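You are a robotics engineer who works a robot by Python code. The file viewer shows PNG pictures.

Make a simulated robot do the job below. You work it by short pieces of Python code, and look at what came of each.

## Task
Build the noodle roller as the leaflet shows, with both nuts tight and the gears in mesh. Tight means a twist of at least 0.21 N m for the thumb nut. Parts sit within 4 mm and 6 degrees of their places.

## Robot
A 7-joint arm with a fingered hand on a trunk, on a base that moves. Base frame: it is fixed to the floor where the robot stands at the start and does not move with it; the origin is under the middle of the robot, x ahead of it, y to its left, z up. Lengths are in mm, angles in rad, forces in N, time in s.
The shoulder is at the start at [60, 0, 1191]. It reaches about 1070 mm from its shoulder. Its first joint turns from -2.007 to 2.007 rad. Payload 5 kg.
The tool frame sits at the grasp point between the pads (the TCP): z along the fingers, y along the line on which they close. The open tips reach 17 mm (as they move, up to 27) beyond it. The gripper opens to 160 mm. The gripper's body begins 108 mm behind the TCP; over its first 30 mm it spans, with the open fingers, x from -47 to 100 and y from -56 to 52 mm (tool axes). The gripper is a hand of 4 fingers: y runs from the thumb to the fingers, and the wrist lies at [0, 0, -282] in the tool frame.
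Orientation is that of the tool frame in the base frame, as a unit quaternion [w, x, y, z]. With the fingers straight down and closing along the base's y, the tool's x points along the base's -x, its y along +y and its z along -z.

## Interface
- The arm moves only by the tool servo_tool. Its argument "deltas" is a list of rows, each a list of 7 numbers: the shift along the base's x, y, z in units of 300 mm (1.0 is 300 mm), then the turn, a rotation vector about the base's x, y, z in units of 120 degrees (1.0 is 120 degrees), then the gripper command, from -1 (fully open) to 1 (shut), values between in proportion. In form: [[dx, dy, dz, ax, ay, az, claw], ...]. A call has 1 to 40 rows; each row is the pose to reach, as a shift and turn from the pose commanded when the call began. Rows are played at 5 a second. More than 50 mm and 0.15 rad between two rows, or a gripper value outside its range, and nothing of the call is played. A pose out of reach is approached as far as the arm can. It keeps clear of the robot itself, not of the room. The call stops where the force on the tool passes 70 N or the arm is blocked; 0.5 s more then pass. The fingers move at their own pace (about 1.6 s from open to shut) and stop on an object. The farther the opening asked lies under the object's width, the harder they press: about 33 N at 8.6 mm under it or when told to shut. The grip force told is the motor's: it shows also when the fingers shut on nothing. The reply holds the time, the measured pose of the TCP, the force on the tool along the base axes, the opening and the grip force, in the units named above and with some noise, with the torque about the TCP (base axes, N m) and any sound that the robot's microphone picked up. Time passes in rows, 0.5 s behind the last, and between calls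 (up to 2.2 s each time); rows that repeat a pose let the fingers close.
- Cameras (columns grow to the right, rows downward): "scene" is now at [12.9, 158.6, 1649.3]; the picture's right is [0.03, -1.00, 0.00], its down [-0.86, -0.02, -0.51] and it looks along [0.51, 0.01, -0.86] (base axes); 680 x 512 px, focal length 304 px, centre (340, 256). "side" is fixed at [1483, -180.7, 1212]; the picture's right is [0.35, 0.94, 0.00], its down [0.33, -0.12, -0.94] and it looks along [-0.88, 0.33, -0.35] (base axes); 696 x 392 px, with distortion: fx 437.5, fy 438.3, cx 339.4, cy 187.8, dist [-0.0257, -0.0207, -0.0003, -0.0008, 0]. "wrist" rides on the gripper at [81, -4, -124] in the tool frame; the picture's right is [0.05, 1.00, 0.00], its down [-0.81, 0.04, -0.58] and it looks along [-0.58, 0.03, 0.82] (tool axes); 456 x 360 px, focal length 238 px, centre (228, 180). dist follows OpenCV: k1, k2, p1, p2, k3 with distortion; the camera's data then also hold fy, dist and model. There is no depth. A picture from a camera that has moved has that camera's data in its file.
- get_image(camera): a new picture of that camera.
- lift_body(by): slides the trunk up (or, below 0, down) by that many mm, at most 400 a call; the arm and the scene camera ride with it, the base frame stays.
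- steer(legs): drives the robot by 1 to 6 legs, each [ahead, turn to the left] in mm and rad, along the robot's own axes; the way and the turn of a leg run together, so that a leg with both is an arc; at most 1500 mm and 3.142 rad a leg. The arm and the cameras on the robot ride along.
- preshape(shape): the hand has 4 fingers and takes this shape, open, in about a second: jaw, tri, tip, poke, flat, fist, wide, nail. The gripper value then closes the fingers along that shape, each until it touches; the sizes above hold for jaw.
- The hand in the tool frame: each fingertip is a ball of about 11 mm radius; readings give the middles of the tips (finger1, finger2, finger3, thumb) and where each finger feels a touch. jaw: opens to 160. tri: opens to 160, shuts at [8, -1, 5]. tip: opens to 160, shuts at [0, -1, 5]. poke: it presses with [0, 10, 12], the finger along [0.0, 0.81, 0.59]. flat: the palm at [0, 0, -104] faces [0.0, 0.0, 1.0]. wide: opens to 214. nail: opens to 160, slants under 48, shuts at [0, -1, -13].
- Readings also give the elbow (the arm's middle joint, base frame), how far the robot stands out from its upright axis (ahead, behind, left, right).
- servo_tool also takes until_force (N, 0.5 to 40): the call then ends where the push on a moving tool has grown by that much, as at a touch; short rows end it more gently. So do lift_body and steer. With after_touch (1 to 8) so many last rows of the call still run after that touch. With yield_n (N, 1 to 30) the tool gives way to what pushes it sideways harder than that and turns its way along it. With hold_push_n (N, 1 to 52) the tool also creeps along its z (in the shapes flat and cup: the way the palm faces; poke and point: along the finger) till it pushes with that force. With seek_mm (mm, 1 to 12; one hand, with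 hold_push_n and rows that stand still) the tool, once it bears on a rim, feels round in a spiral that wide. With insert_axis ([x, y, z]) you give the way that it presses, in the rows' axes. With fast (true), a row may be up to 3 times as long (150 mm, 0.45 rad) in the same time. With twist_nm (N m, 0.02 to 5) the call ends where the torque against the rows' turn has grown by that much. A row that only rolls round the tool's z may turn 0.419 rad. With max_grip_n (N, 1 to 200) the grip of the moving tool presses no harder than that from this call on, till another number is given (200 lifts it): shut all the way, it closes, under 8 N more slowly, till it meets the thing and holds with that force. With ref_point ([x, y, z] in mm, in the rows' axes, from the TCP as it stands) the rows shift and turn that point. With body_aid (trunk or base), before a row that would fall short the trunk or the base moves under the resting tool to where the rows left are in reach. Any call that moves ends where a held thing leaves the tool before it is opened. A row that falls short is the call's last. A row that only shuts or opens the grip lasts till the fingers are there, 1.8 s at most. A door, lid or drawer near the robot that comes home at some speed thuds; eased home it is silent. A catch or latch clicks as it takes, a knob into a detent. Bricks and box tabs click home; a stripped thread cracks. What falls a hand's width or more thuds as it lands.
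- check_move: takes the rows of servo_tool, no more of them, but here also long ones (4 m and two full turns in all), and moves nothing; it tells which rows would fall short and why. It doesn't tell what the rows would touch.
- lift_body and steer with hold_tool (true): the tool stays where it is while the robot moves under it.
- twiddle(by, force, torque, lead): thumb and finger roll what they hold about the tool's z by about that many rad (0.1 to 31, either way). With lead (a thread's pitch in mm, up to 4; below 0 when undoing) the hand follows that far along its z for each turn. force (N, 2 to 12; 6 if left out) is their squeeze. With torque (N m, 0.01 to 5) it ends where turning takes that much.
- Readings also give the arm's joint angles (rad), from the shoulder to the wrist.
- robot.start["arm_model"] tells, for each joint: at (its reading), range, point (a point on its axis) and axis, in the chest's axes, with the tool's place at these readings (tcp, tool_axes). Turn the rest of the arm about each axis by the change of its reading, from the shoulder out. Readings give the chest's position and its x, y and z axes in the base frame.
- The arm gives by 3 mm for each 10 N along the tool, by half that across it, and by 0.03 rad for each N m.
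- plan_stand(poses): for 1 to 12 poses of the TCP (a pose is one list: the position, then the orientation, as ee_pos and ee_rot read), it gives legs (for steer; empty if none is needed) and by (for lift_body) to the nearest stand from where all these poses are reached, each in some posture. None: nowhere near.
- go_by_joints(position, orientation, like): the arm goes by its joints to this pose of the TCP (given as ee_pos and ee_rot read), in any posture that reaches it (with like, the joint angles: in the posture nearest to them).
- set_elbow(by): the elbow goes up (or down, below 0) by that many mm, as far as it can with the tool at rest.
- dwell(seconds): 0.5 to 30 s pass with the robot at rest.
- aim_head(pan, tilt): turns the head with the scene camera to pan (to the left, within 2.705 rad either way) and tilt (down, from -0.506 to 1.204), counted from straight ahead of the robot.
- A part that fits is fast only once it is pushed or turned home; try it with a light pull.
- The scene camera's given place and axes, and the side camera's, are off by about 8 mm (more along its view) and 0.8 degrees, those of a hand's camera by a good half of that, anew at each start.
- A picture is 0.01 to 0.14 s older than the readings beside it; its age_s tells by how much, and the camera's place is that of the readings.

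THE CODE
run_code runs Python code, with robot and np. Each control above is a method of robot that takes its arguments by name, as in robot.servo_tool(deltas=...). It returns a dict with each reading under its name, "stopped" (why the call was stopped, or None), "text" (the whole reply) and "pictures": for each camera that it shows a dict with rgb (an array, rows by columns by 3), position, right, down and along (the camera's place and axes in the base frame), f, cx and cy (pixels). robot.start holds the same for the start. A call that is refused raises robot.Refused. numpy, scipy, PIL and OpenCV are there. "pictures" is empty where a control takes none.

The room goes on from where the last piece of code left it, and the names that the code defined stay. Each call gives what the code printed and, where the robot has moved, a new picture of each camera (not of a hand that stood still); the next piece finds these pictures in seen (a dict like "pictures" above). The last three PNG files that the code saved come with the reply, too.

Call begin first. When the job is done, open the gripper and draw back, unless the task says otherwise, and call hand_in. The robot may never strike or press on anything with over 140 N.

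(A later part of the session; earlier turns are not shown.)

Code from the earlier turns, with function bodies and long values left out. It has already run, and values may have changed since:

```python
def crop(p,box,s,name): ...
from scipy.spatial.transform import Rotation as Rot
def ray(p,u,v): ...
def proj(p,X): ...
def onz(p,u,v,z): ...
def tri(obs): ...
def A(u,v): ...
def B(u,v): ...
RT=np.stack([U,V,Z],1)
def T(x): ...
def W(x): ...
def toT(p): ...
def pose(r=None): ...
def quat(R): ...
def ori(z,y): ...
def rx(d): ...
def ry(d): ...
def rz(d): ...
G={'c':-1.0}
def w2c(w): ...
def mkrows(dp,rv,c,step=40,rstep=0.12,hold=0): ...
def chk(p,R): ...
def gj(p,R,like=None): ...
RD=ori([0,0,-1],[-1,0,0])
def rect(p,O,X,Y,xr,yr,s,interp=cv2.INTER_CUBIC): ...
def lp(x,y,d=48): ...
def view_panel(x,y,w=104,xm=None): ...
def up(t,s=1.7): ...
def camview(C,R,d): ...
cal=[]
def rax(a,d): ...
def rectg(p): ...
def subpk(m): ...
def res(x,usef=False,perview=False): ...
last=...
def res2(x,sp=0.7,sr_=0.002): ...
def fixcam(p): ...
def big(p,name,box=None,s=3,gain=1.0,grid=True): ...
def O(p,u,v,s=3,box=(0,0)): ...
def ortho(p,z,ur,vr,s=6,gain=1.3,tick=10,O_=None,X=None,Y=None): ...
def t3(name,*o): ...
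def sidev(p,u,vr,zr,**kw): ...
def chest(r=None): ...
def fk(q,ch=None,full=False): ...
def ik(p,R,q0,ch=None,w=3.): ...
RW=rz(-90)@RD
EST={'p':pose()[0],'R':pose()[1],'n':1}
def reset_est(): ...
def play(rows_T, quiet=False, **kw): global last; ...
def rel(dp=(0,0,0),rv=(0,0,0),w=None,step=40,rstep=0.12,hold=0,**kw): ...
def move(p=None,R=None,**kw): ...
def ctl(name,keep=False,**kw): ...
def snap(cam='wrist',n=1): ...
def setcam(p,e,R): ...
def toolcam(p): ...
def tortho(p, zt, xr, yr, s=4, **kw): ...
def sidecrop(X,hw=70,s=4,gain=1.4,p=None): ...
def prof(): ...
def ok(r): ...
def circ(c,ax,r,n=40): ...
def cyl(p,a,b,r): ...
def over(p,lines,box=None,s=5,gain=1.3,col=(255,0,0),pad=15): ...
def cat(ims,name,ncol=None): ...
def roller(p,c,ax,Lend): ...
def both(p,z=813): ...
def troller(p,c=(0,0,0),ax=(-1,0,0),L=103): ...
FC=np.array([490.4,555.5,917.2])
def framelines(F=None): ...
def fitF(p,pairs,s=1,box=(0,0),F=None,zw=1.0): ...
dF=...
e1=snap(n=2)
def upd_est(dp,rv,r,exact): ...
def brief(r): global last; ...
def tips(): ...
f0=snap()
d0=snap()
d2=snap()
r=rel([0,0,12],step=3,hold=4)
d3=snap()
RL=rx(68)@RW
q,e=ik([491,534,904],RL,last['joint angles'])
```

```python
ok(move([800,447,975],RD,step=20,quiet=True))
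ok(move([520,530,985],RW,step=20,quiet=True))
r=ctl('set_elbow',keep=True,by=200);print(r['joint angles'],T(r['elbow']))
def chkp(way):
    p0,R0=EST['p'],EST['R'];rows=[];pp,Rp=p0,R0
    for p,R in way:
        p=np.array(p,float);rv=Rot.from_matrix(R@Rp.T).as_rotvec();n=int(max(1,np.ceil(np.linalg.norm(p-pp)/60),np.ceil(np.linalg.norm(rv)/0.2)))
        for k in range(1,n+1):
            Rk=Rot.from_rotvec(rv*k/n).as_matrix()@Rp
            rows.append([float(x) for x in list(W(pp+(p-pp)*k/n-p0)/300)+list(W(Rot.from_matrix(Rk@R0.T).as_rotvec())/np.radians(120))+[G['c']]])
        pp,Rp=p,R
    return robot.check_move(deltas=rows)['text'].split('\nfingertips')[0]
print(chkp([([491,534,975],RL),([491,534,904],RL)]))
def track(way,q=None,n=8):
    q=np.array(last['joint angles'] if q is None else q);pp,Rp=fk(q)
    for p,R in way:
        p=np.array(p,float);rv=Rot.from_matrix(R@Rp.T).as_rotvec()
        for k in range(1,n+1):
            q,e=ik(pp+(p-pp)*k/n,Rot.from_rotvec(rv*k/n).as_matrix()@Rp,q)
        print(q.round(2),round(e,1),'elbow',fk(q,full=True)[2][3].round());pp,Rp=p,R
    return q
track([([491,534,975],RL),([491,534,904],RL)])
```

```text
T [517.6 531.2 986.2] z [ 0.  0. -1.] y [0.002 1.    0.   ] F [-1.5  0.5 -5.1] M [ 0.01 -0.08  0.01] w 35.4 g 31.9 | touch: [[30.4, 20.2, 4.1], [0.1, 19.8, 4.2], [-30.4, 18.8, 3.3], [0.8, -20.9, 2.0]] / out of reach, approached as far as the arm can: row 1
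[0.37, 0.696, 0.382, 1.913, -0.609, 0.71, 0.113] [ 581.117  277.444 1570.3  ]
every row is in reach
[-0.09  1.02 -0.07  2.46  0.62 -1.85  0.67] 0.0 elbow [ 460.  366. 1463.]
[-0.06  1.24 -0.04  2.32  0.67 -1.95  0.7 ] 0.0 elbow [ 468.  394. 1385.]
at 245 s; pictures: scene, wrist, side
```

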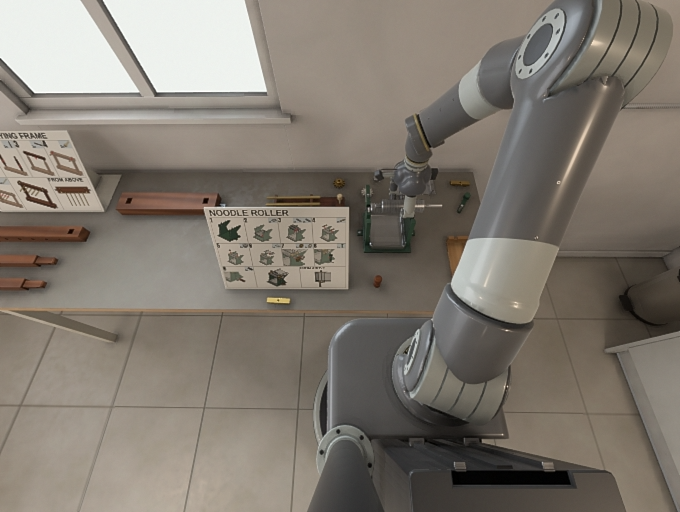

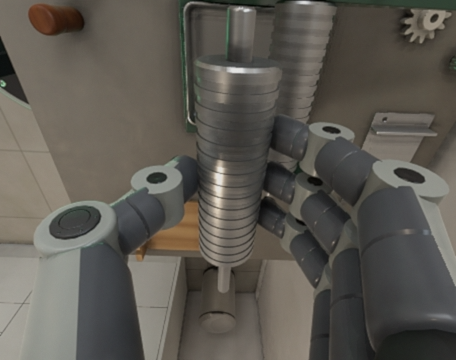

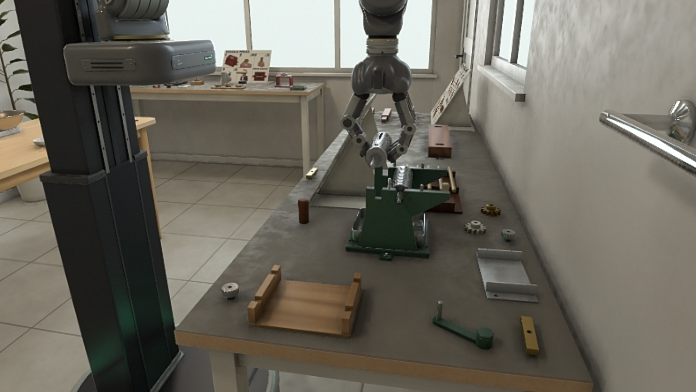

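```python
ok(move([492,533,978],RL,rstep=0.07,step=20,hold=1));print(last['joint angles'],T(last['elbow']))
ok(move([492.5,533.5,950],RL,step=8,hold=3));tips();e0=snap(n=2)
q=toolcam(e0)
over(e0,framelines()+roller(e0,FC+[0,21,-14.3],[1,0,0],104),s=3.5,box=(0,0,456,360)).save('a.png');troller(e0,(1.4,-1.2,1),L=126).save('b.png')
sidecrop(np.array([570,540,920]),hw=45,s=9).save('c.png')
```

```text
T [492.1 532.6 979.5] z [ 0.     0.927 -0.375] y [0.004 0.375 0.927] F [ 1.2  0.3 -5. ] M [0. 0. 0.] w 35.4 g 31.9 | touch: [[29.7, 17.1, 4.2], [0.3, 18.1, 3.8], [-30.6, 18.2, 4.1], [-0.6, -21.6, 2.2]]
[-0.281, 1.033, -0.223, 2.471, 0.663, -1.826, 0.815] [ 404.556  357.56  1462.9  ]
T [492.  534.3 949.9] z [ 0.     0.927 -0.375] y [0.004 0.375 0.927] Fm [-0.3  0.1 -5.4] M [-0.01  0.03  0.02] w 35.4 g 31.9 | touch: [[30.3, 17.6, 3.7], [0.0, 17.7, 4.1], [-30.3, 18.0, 3.8], [-0.4, -21.9, 2.0]]
tips [[30.3, 25.7, 4.2], [-0.1, 26.2, 4.8], [-29.9, 26.5, 5.5], [-0.1, -30.9, 4.0]]
at 251 s; pictures: scene, wrist, side, a.png, b.png, c.png
```

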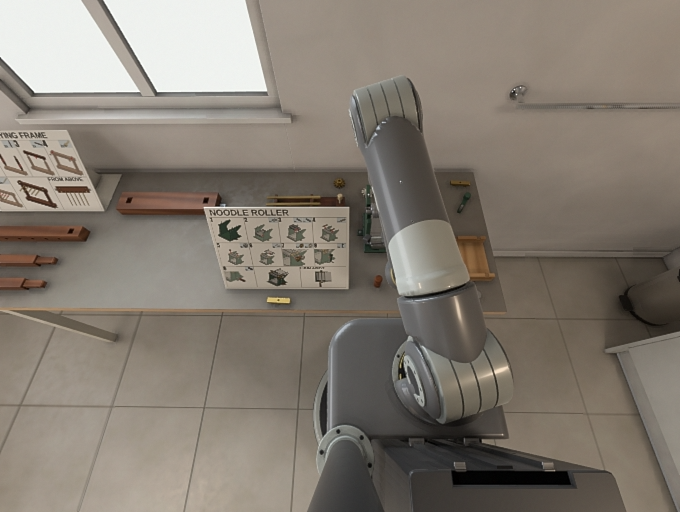

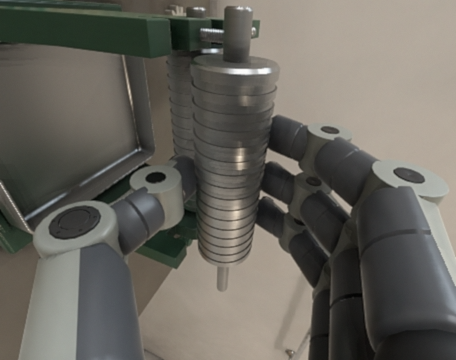

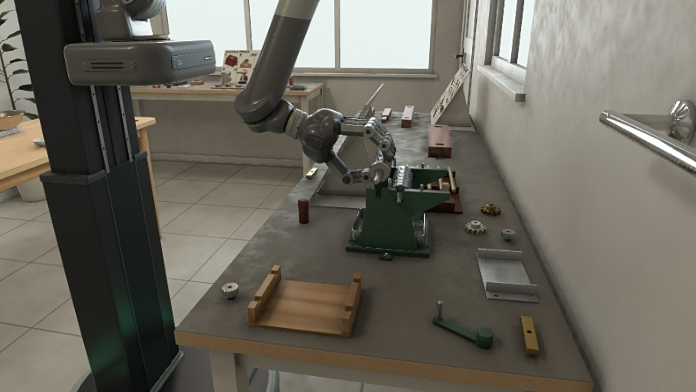

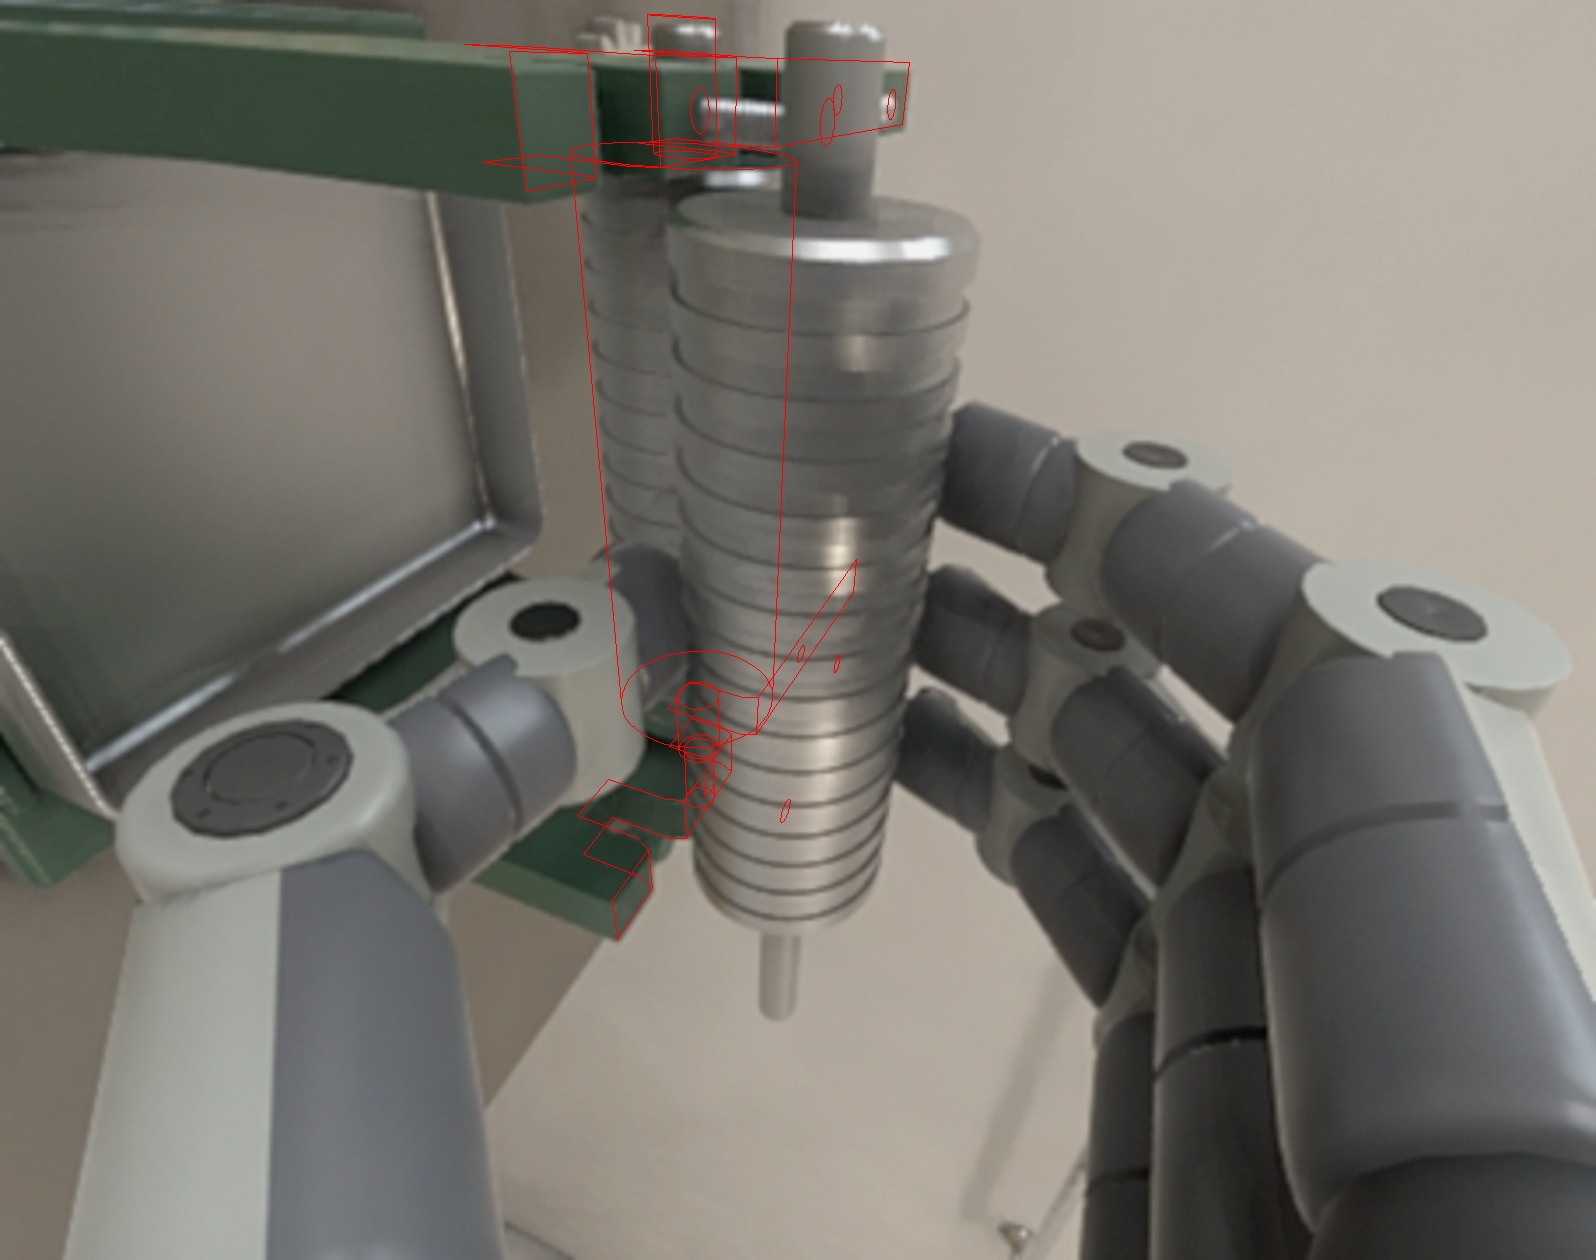

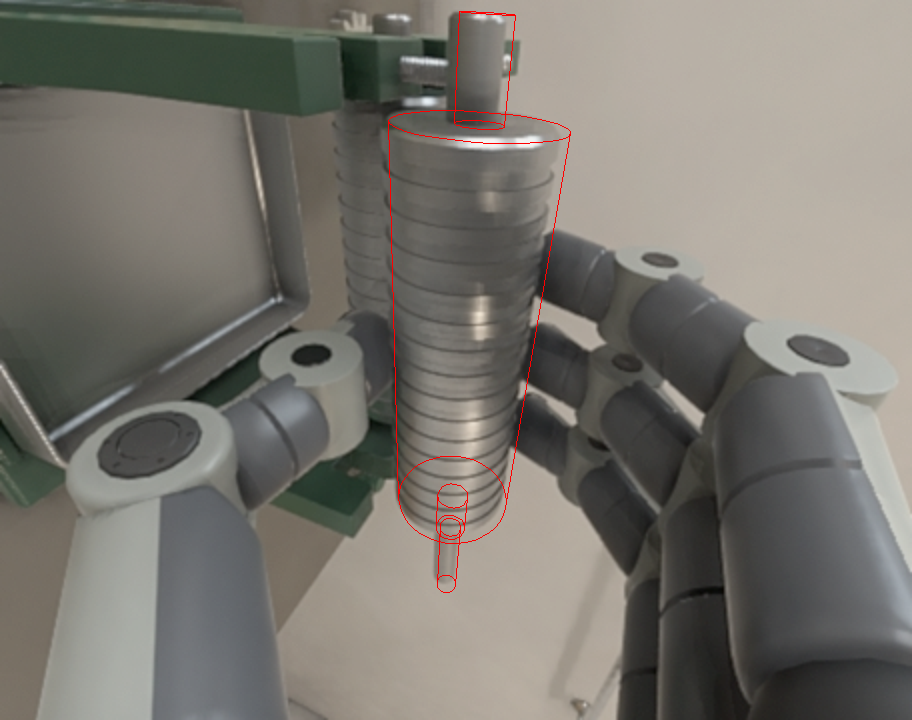

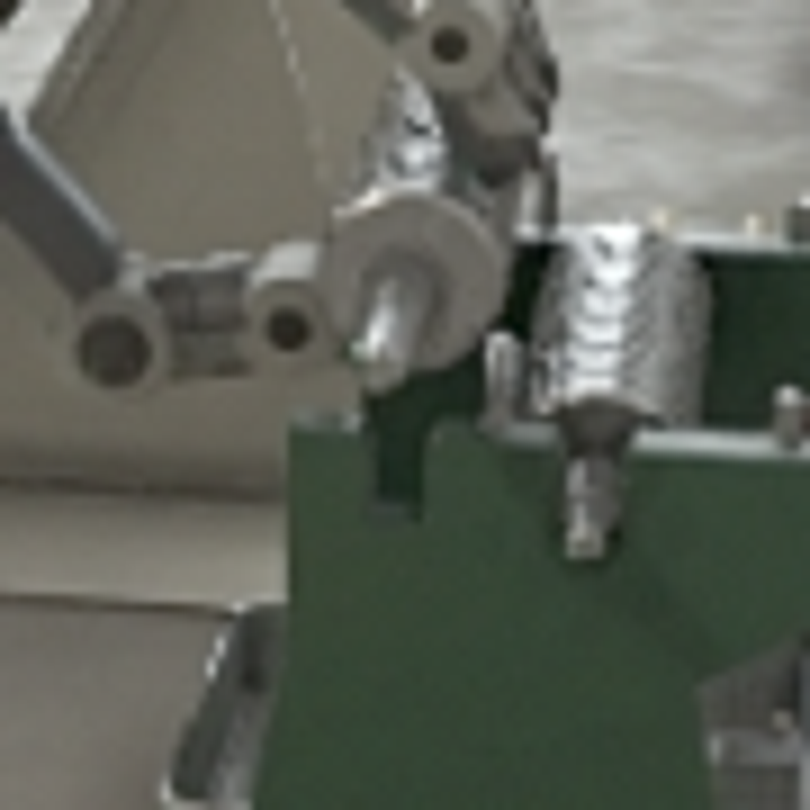

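```python
dF=fitF(e0,[((-79.9,-44,0),(513,69)),((-66.3,-44,0),(527,202)),((-79.9,-29.3,0),(592,72)),((-66.3,-29.3,0),(598,191)),((-79.9,114,0),(910,72)),((-66.3,114,0),(905,131)),((79.9,-44,0),(618,941)),((79.9,-29.3,0),(653,889))],3.5)
tgt=np.array([490.4+dF[0]+1.2,534.5+np.clip(dF[1],-.7,.7)-0.3,942]);print(tgt)
ok(move(tgt,RL,step=4,until_force=4))
r=rel([0,0,-42],step=1.5,until_force=4);tips()
sidecrop(np.array([570,540,910]),hw=45,s=9).save('c.png')
```

```text
dF [ 1.59  0.76 -0.33] res [ 0.2 -0.1  0.9  0.9 -0.7 -0.9  0.3  0.1 -0.5 -0.6 -0.9  0.2  0.2 -0.1 -0.1  0.4 -0.1]
[493.185 534.9   942.   ]
T [493.5 534.2 942.5] z [ 0.     0.927 -0.375] y [0.004 0.375 0.927] F [-0.8  1.  -4.9] M [ 0.02 -0.01 -0.01] w 35.4 g 32.1 | touch: [[29.7, 17.6, 3.8], [0.1, 17.8, 3.4], [-29.9, 18.1, 3.7], [0.1, -22.2, 1.6]]
T [492.6 534.6 906. ] z [ 0.     0.927 -0.375] y [0.004 0.375 0.927] F [ 0.4 -1.5 -4.2] M [ 0.03 -0.03  0.02] w 35.4 g 32.3 | touch: [[30.6, 18.1, 3.6], [-0.3, 18.3, 4.4], [-29.7, 17.5, 3.5], [0.0, -21.9, 1.6]] / stopped in row 26: force
tips [[30.5, 26.1, 5.7], [0.4, 26.0, 5.5], [-29.9, 26.5, 5.5], [-0.1, -30.0, 3.3]]
at 257 s; pictures: scene, wrist, side, c.png
```

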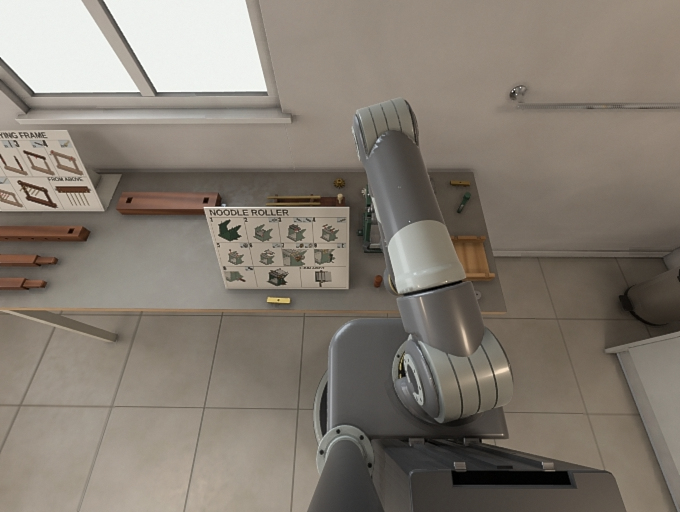

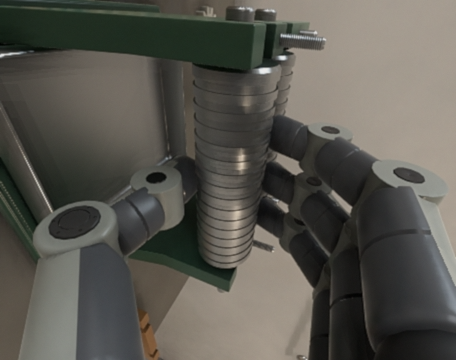

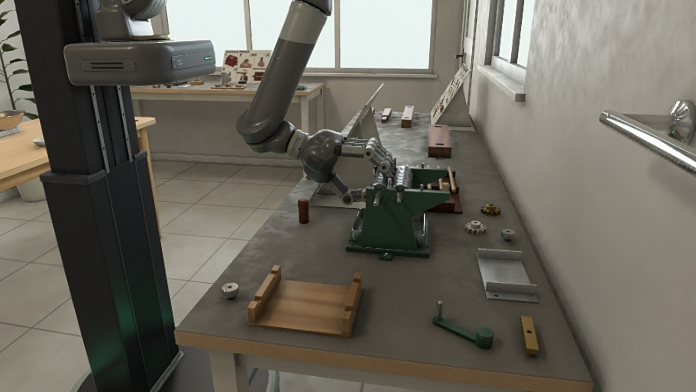

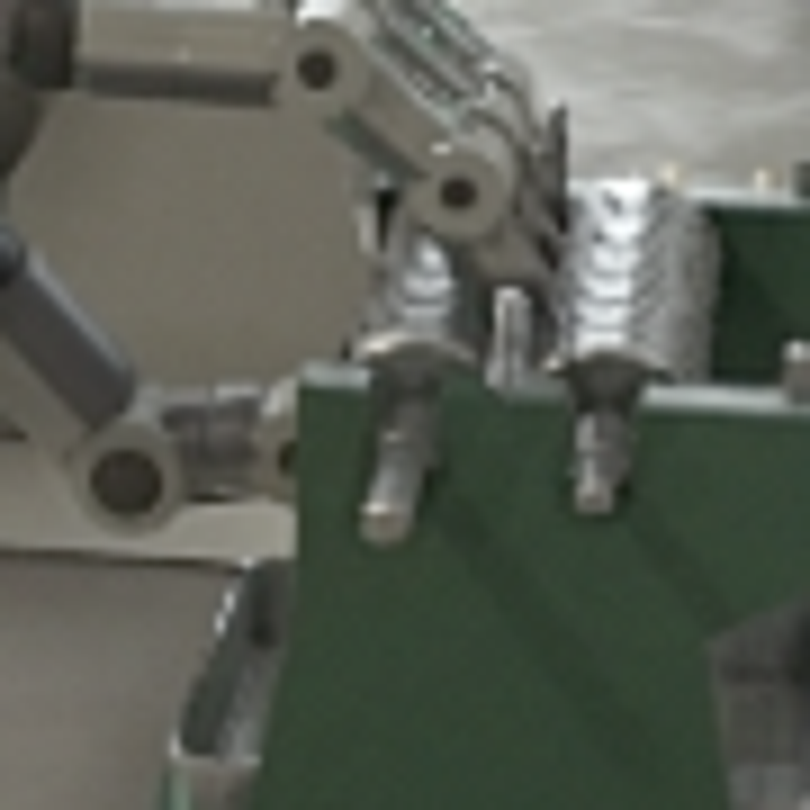

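```python
rel([0,0,-0.5],hold=1)
rel(w=58,hold=3)
ok(rel(-50*RL[:,2],step=5,until_force=3))
ok(move([492,500,990],rx(30)@RW,step=25,quiet=True))
ok(move([490,580,985],RD,w=160,hold=3));f0=snap(n=2);print(last['joint angles'])
def asm(p,F=None):
    F=FC if F is None else F
    return roller(p,F+[0,21,-14.3],[1,0,0],104)+roller(p,F+[0,-21,-14.3],[1,0,0],126)+framelines(F)
cat([over(f0,asm(f0),s=3.5,box=(0,0,456,180)),big(f0,None,(0,0,456,180),3.5,1.3)],'a.png',1)
```

```text
T [492.6 534.6 906. ] z [ 0.     0.927 -0.375] y [0.004 0.375 0.927] F [ 0.4 -1.8 -3.7] M [-0.02  0.02  0.01] w 35.4 g 31.9 | touch: [[28.7, 18.3, 4.4], [0.6, 18.0, 4.0], [-29.8, 19.0, 3.6], [-0.3, -22.2, 1.2]]
T [492.4 535.6 905.8] z [ 0.     0.927 -0.375] y [0.004 0.375 0.927] Fm [ 0.2 -0.6 -0.7] M [-0.01 -0.01  0.01] w 57.7 g 0.0 | 
T [493.3 487.8 925.8] z [ 0.     0.927 -0.375] y [0.004 0.375 0.927] F [ 0.8 -0.7  0.3] M [-0.01  0.    0.01] w 57.8 g 0.1 | 
T [490.2 579.8 984.9] z [-0.004 -0.002 -1.   ] y [-1.    -0.     0.004] Fm [-0.3  0.2  0.3] M [-0.02  0.03  0.  ] w 159.8 g 0.1 | 
[0.609, 0.953, 0.831, 1.737, -1.168, 1.026, -1.204]
at 268 s; pictures: scene, wrist, side, a.png
```

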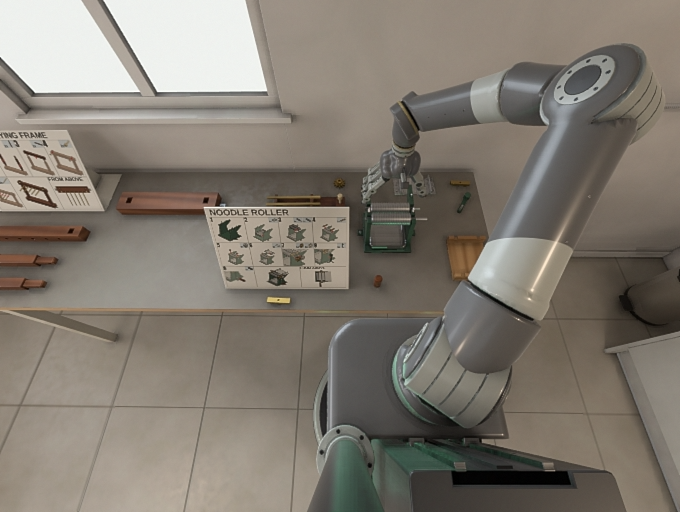

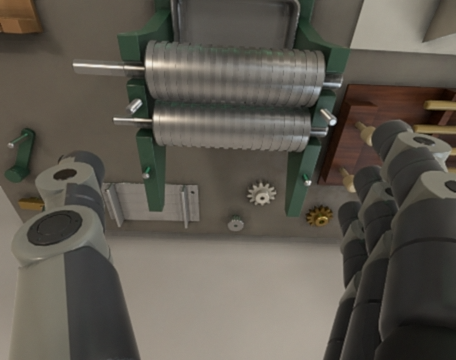

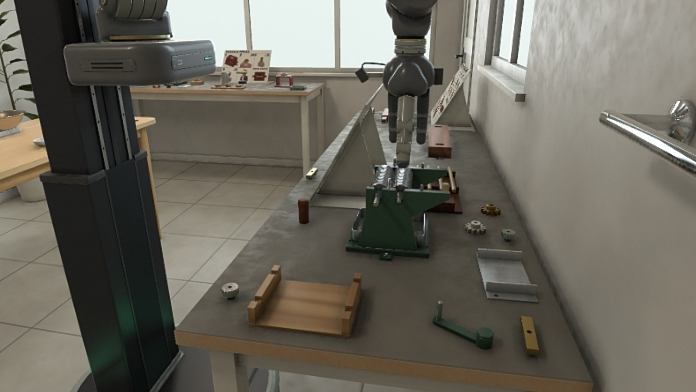

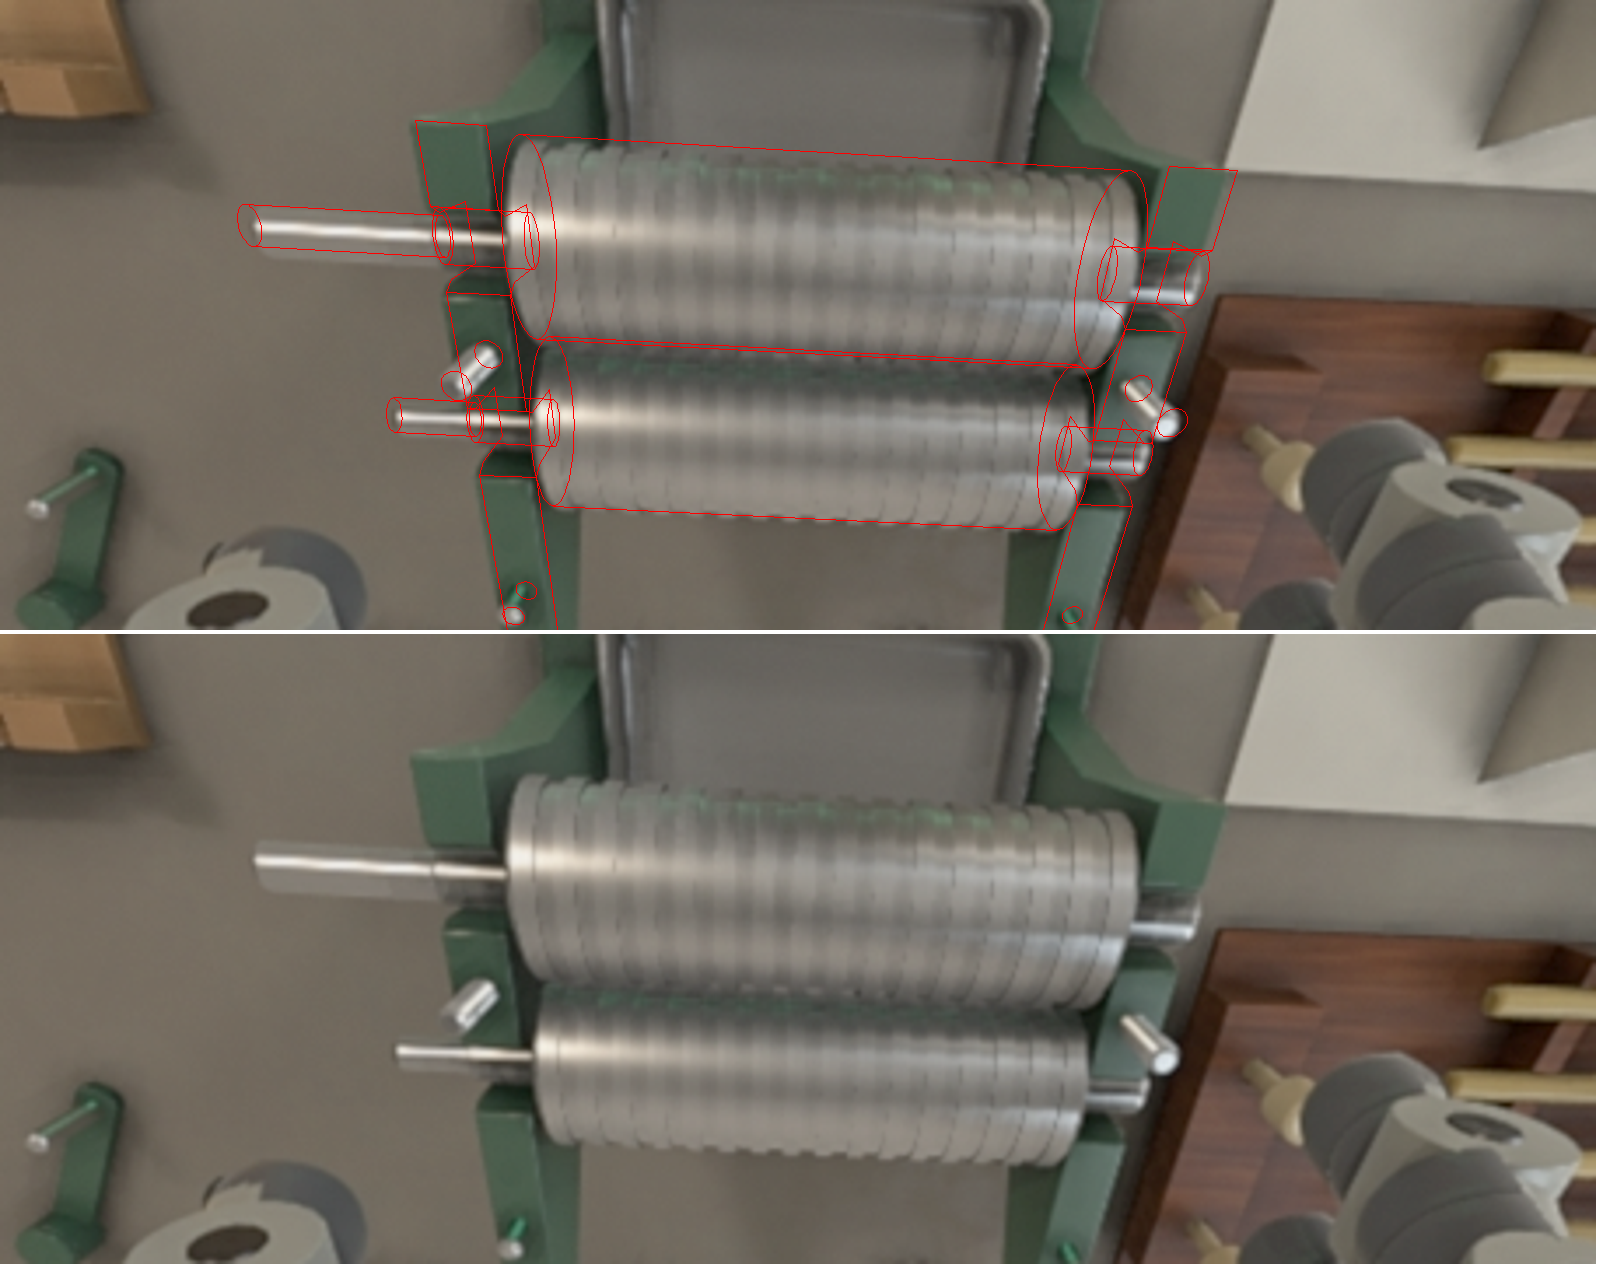

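```python
ok(move([480,380,1090],RD,quiet=True))
print(chkp([([200,270,1090],RW),([113,270,900],RW),([113,283,800],RW)]))
r=move([200,265,1090],RW,w=30)
r=move([113,265,880],RW,hold=2);print(last['joint angles']);g0=snap(n=2)
r=move([150,260,850],RW,hold=2);g1=snap(n=2)
cat([big(g0,None,(130,20,350,220),4,1.1),big(g1,None,(130,0,350,200),4,1.1)],'a.png')
cat([ortho(p,795,(60,170),(255,315),s=8,gain=1.0) for p in(g0,g1,cal[0],cal[5])],'b.png',2)
```

```text
every row is in reach
T [ 200.1  264.6 1089.9] z [-0.002 -0.001 -1.   ] y [-0.002  1.    -0.001] F [ 0.9 -0.6 -0.3] M [-0.02  0.03  0.01] w 31.1 g 0.1 | 
T [114.3 264.7 878.8] z [ 0.001 -0.002 -1.   ] y [-0.     1.    -0.002] Fm [-0.4  0.2 -1.6] M [0.02 0.01 0.  ] w 31.2 g 0.0 | 
[-0.586, 0.895, 0.447, 2.039, -1.075, 0.497, 1.665]
T [149.4 259.4 850.5] z [ 0.002  0.001 -1.   ] y [-0.002  1.     0.001] Fm [ 0.   0.2 -0.5] M [0.02 0.   0.02] w 31.2 g 0.0 |
at 275 s; pictures: scene, wrist, side, a.png, b.png
```

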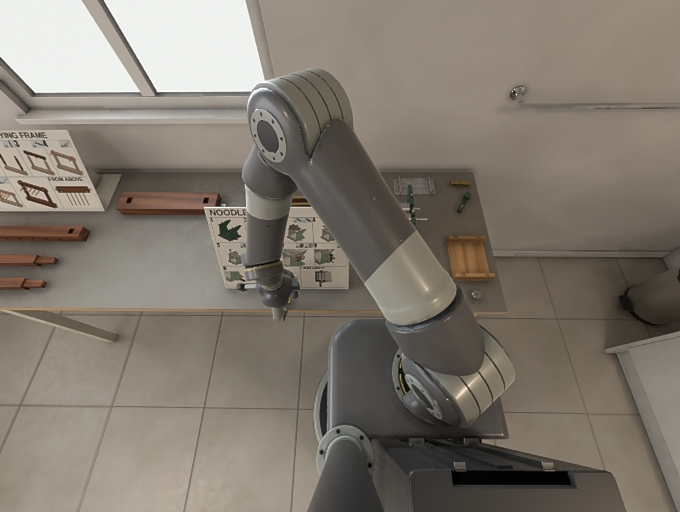

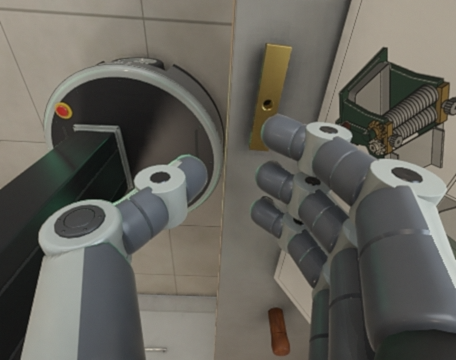

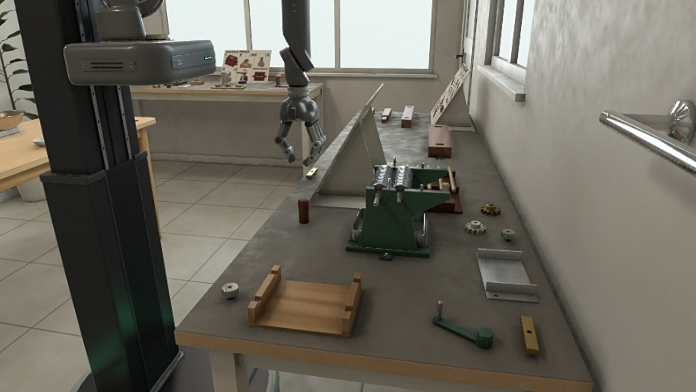

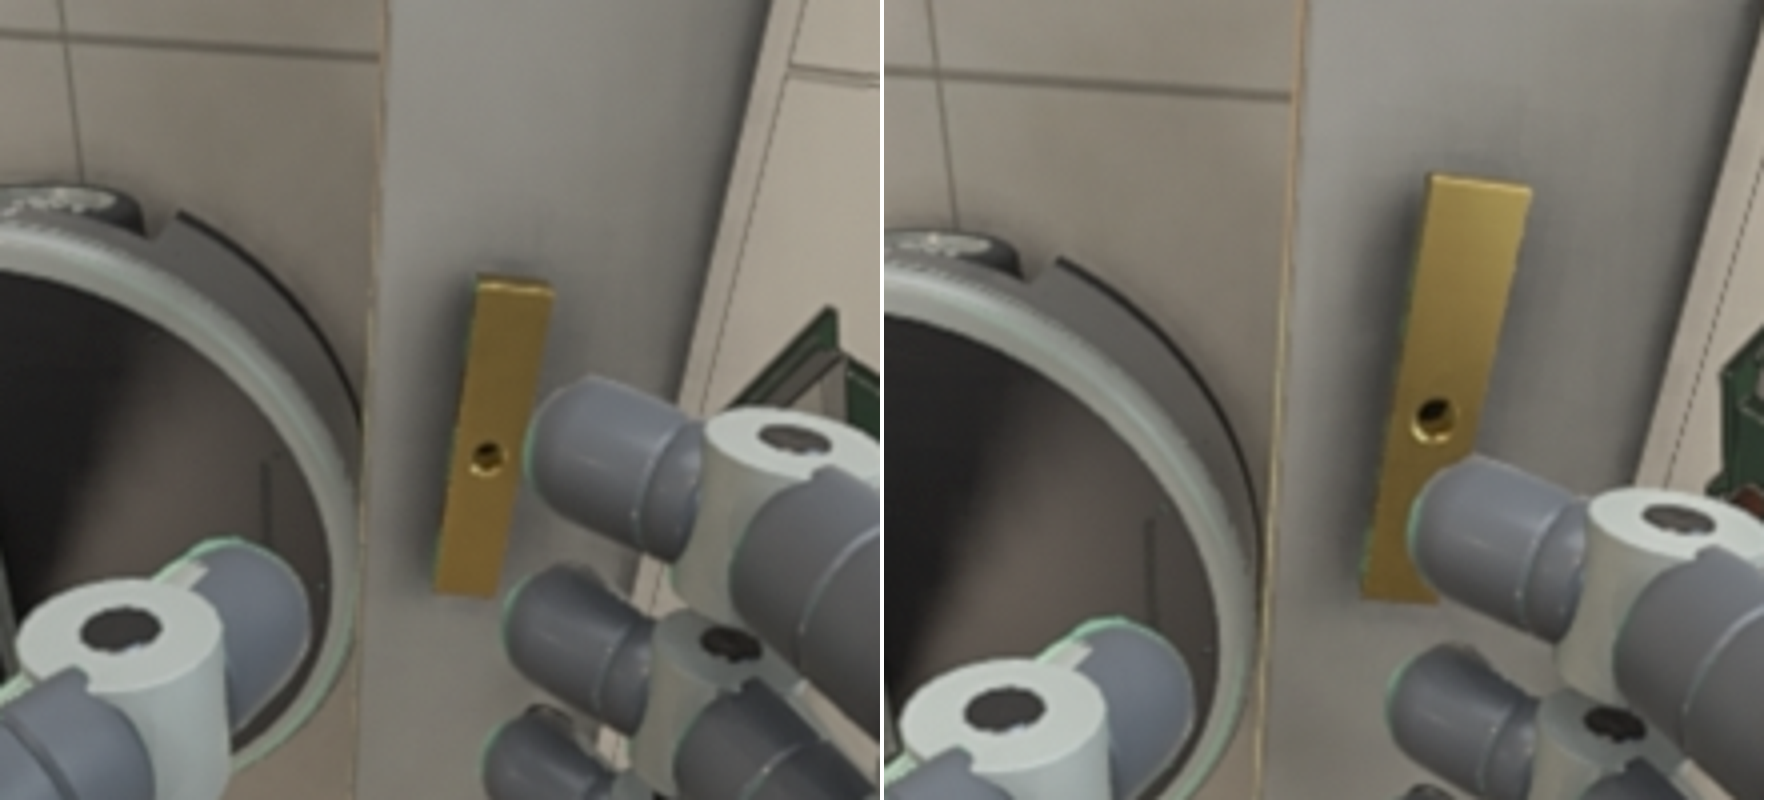

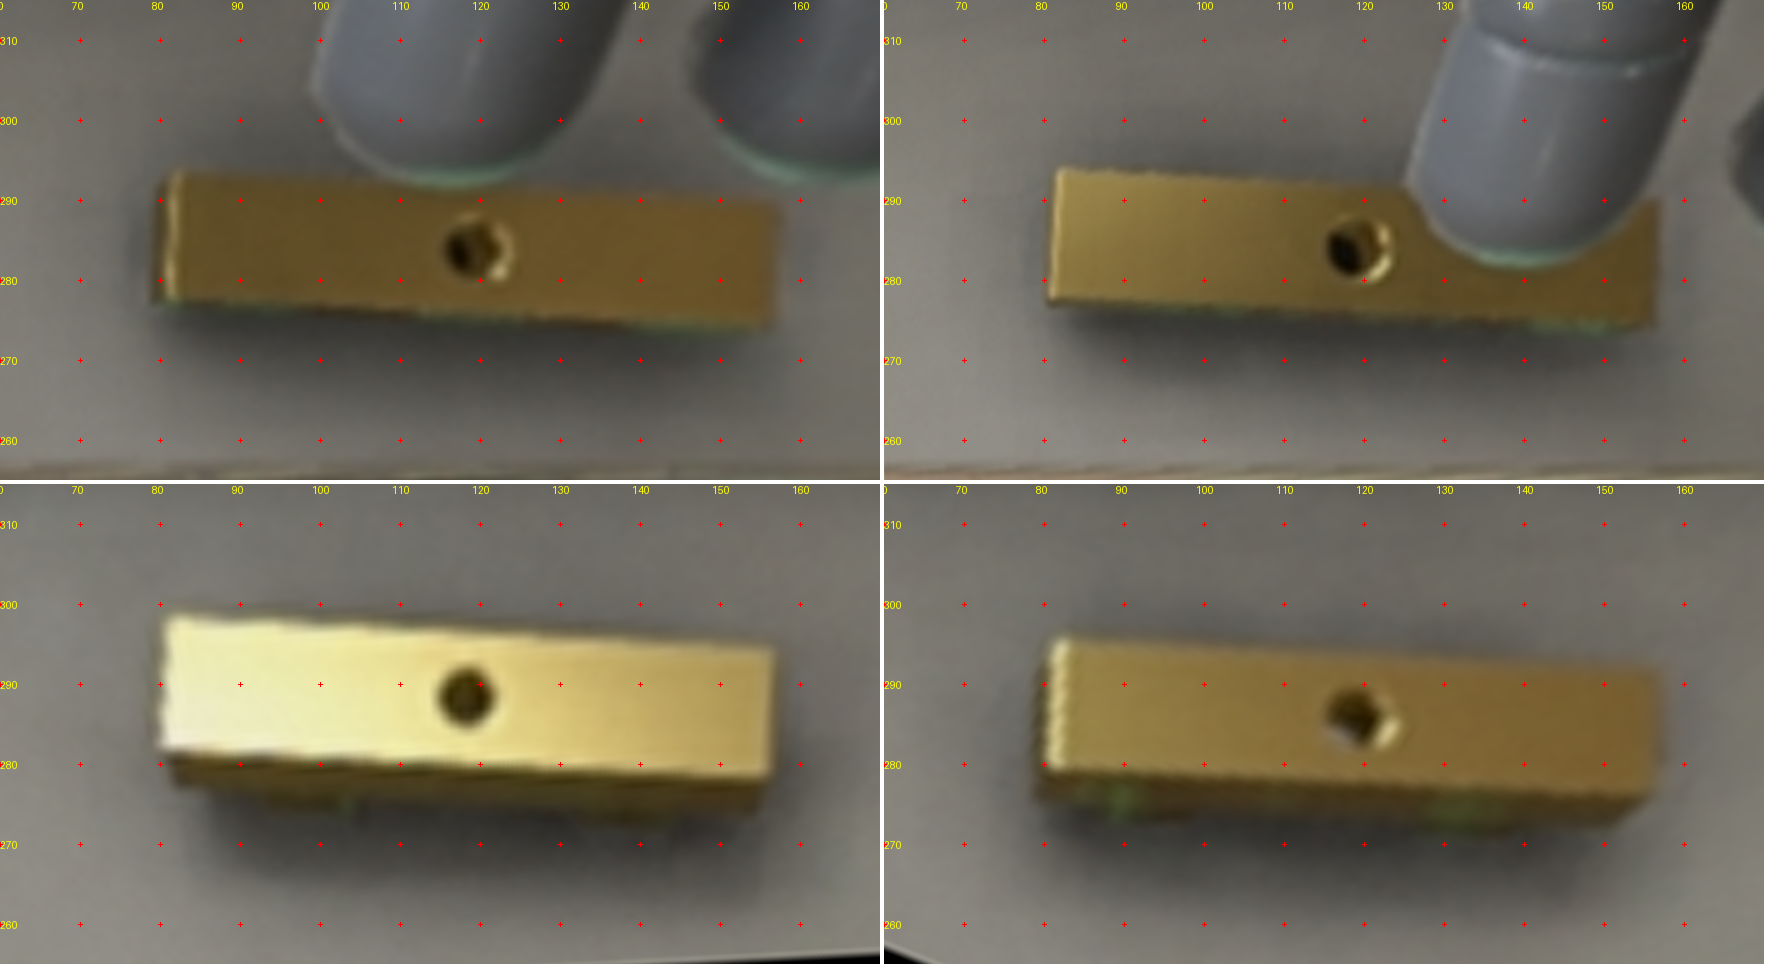

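```python
Rb=rz(-2.7)@RW
ok(move([118,284.8,830],Rb,w=26,hold=2,step=15))
r=move([118,284.8,797.3],Rb,step=3,until_force=2.5);tips();g2=snap()
r=rel(w=0,hold=3,max_grip_n=14);tips();g3=snap()
r=rel([0,0,10],step=3,hold=3);tips();g4=snap(n=2)
cat([tortho(p,1.5,(-45,45),(-30,30),s=9,gain=1.1) for p in(g2,g3,g4)],'a.png')
```

```text
T [116.4 284.9 829.5] z [-0.003 -0.003 -1.   ] y [ 0.044  0.999 -0.003] Fm [ 0.2  0.2 -0. ] M [0.03 0.01 0.01] w 25.4 g 0.0 | 
T [117.9 283.7 798.9] z [-0.003 -0.003 -1.   ] y [ 0.044  0.999 -0.003] F [-0.7 -0.3  1.5] M [-0.01  0.    0.01] w 25.9 g 0.2 | touch: [-, [-5.6, 21.5, 19.1], [-35.6, 21.2, 19.1], [-3.9, -28.9, 19.1]] / stopped in row 11: force
tips [[29.5, 22.7, 6.3], [-0.2, 22.4, 6.1], [-30.1, 22.9, 6.2], [0.3, -25.4, 4.7]]
T [118.  283.6 798.6] z [-0.003 -0.003 -1.   ] y [ 0.044  0.999 -0.003] Fm [0.  0.2 1.1] M [-0.01  0.02  0.  ] w 12.8 g 13.9 | touch: [[30.1, 6.5, 5.9], [0.9, 6.7, 6.1], [-30.0, 7.2, 5.9], [-0.5, -9.1, 4.7]]
tips [[30.7, 16.2, 6.4], [0.5, 16.3, 5.4], [-29.7, 15.8, 6.0], [0.4, -18.6, 4.1]]
T [117.9 285.2 808. ] z [-0.003 -0.003 -1.   ] y [ 0.044  0.999 -0.003] Fm [ 0.3 -0.1 -1. ] M [-0.01  0.    0.01] w 12.3 g 14.0 | touch: [[29.7, 6.6, 6.2], [0.4, 7.2, 5.8], [-30.0, 7.0, 5.9], [-0.4, -8.9, 3.3]]
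tips [[30.7, 16.2, 6.4], [0.5, 16.3, 5.4], [-29.7, 15.8, 6.0], [0.4, -18.6, 4.1]]
at 283 s; pictures: scene, wrist, side, a.png
```

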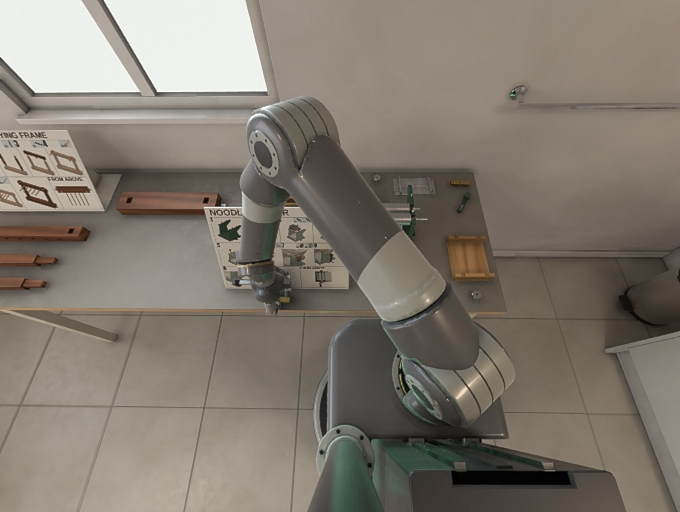

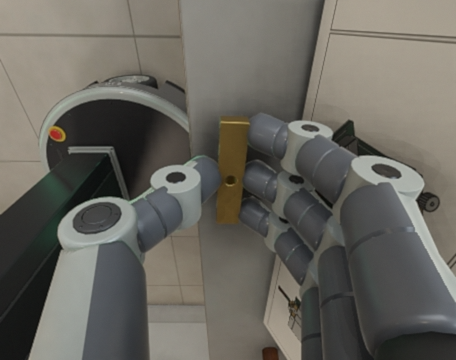

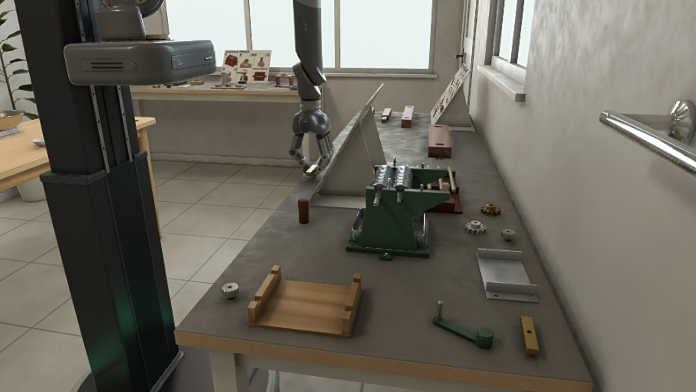

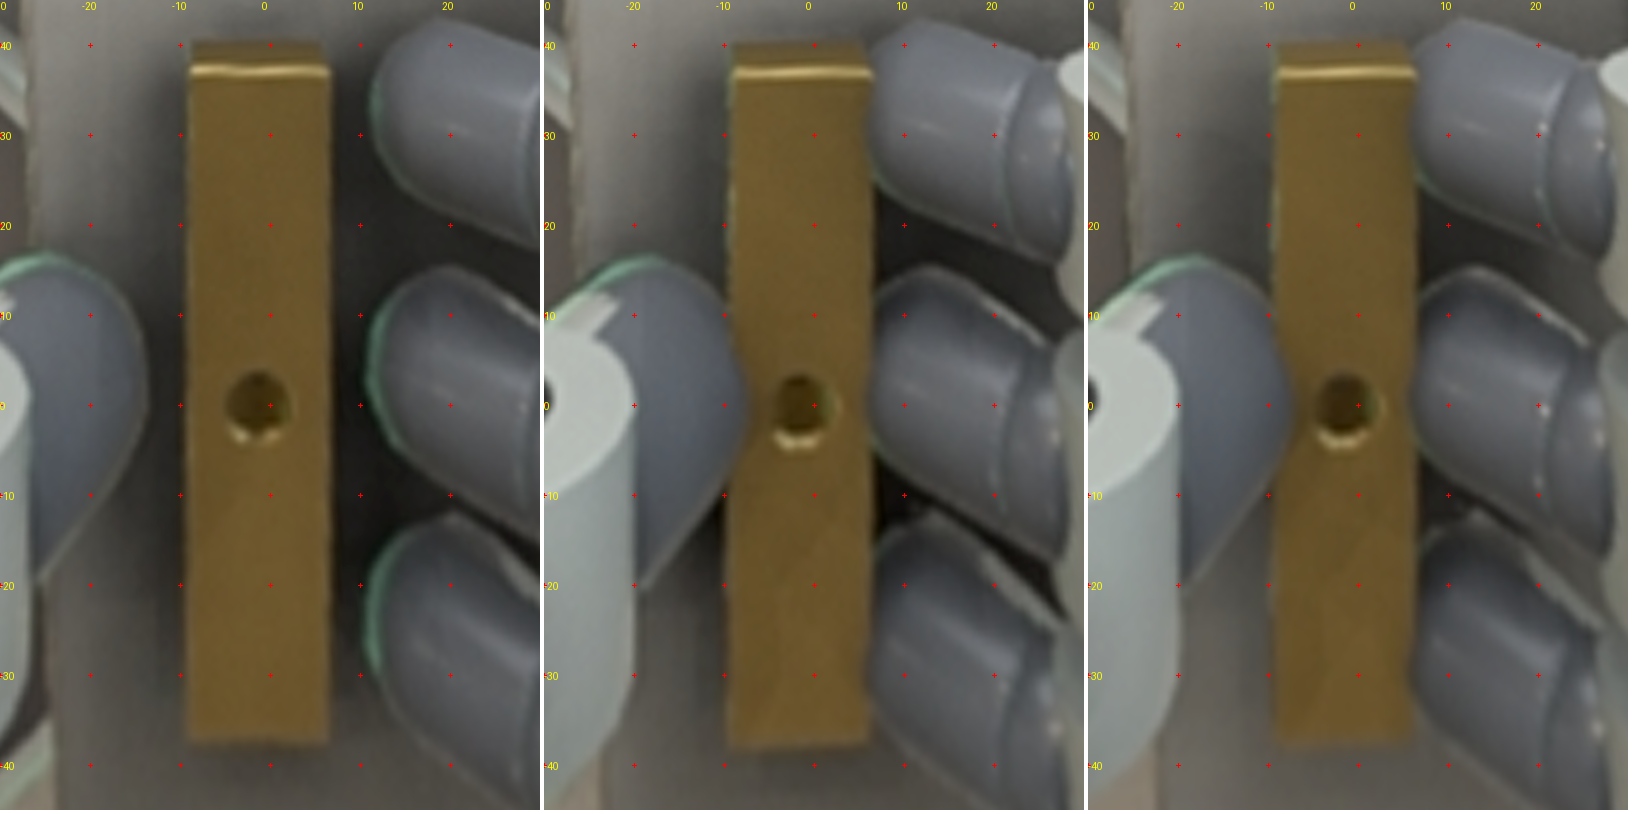

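```python
rel(max_grip_n=22,hold=1,quiet=True)
ok(move([130,275,1000],Rb,step=25,quiet=True))
ok(move([480,340,1020],RD,step=30,quiet=True))
ok(move([470,554,985],RD,step=30,quiet=True))
ok(move([416-14,554.2,966],RD,step=15,hold=3));h0=snap(n=3)
ok(move([416+14,554.2+30,966],RD,step=15,hold=3));h1=snap(n=3);print(last['joint angles'])
cat([over(p,framelines(),s=5,box=(140,20,320,240),gain=1.5) for p in(h0,h1)],'a.png')
tortho(h1,3.4,(-45,45),(-30,30),s=9,gain=1.1).save('b.png')
```

```text
T [401.7 555.1 965.9] z [ 0.002  0.003 -1.   ] y [-1.     0.001 -0.002] Fm [-0.4 -0.1 -1.5] M [ 0.02 -0.03  0.05] w 12.0 g 22.1 | touch: [[30.8, 6.9, 5.9], [0.3, 7.8, 6.2], [-30.3, 6.0, 5.3], [0.3, -9.1, 3.4]]
T [430.9 585.2 966.4] z [ 0.002  0.003 -1.   ] y [-1.     0.001 -0.002] Fm [ 0.1  0.1 -1.4] M [-0.01 -0.02 -0.01] w 12.0 g 21.8 | touch: [[29.9, 6.6, 5.8], [0.1, 7.5, 5.7], [-30.1, 7.1, 6.0], [-0.2, -8.8, 4.3]]
[0.466, 0.984, 0.789, 1.705, -1.169, 0.997, -1.091]
at 293 s; pictures: scene, wrist, side, a.png, b.png
```

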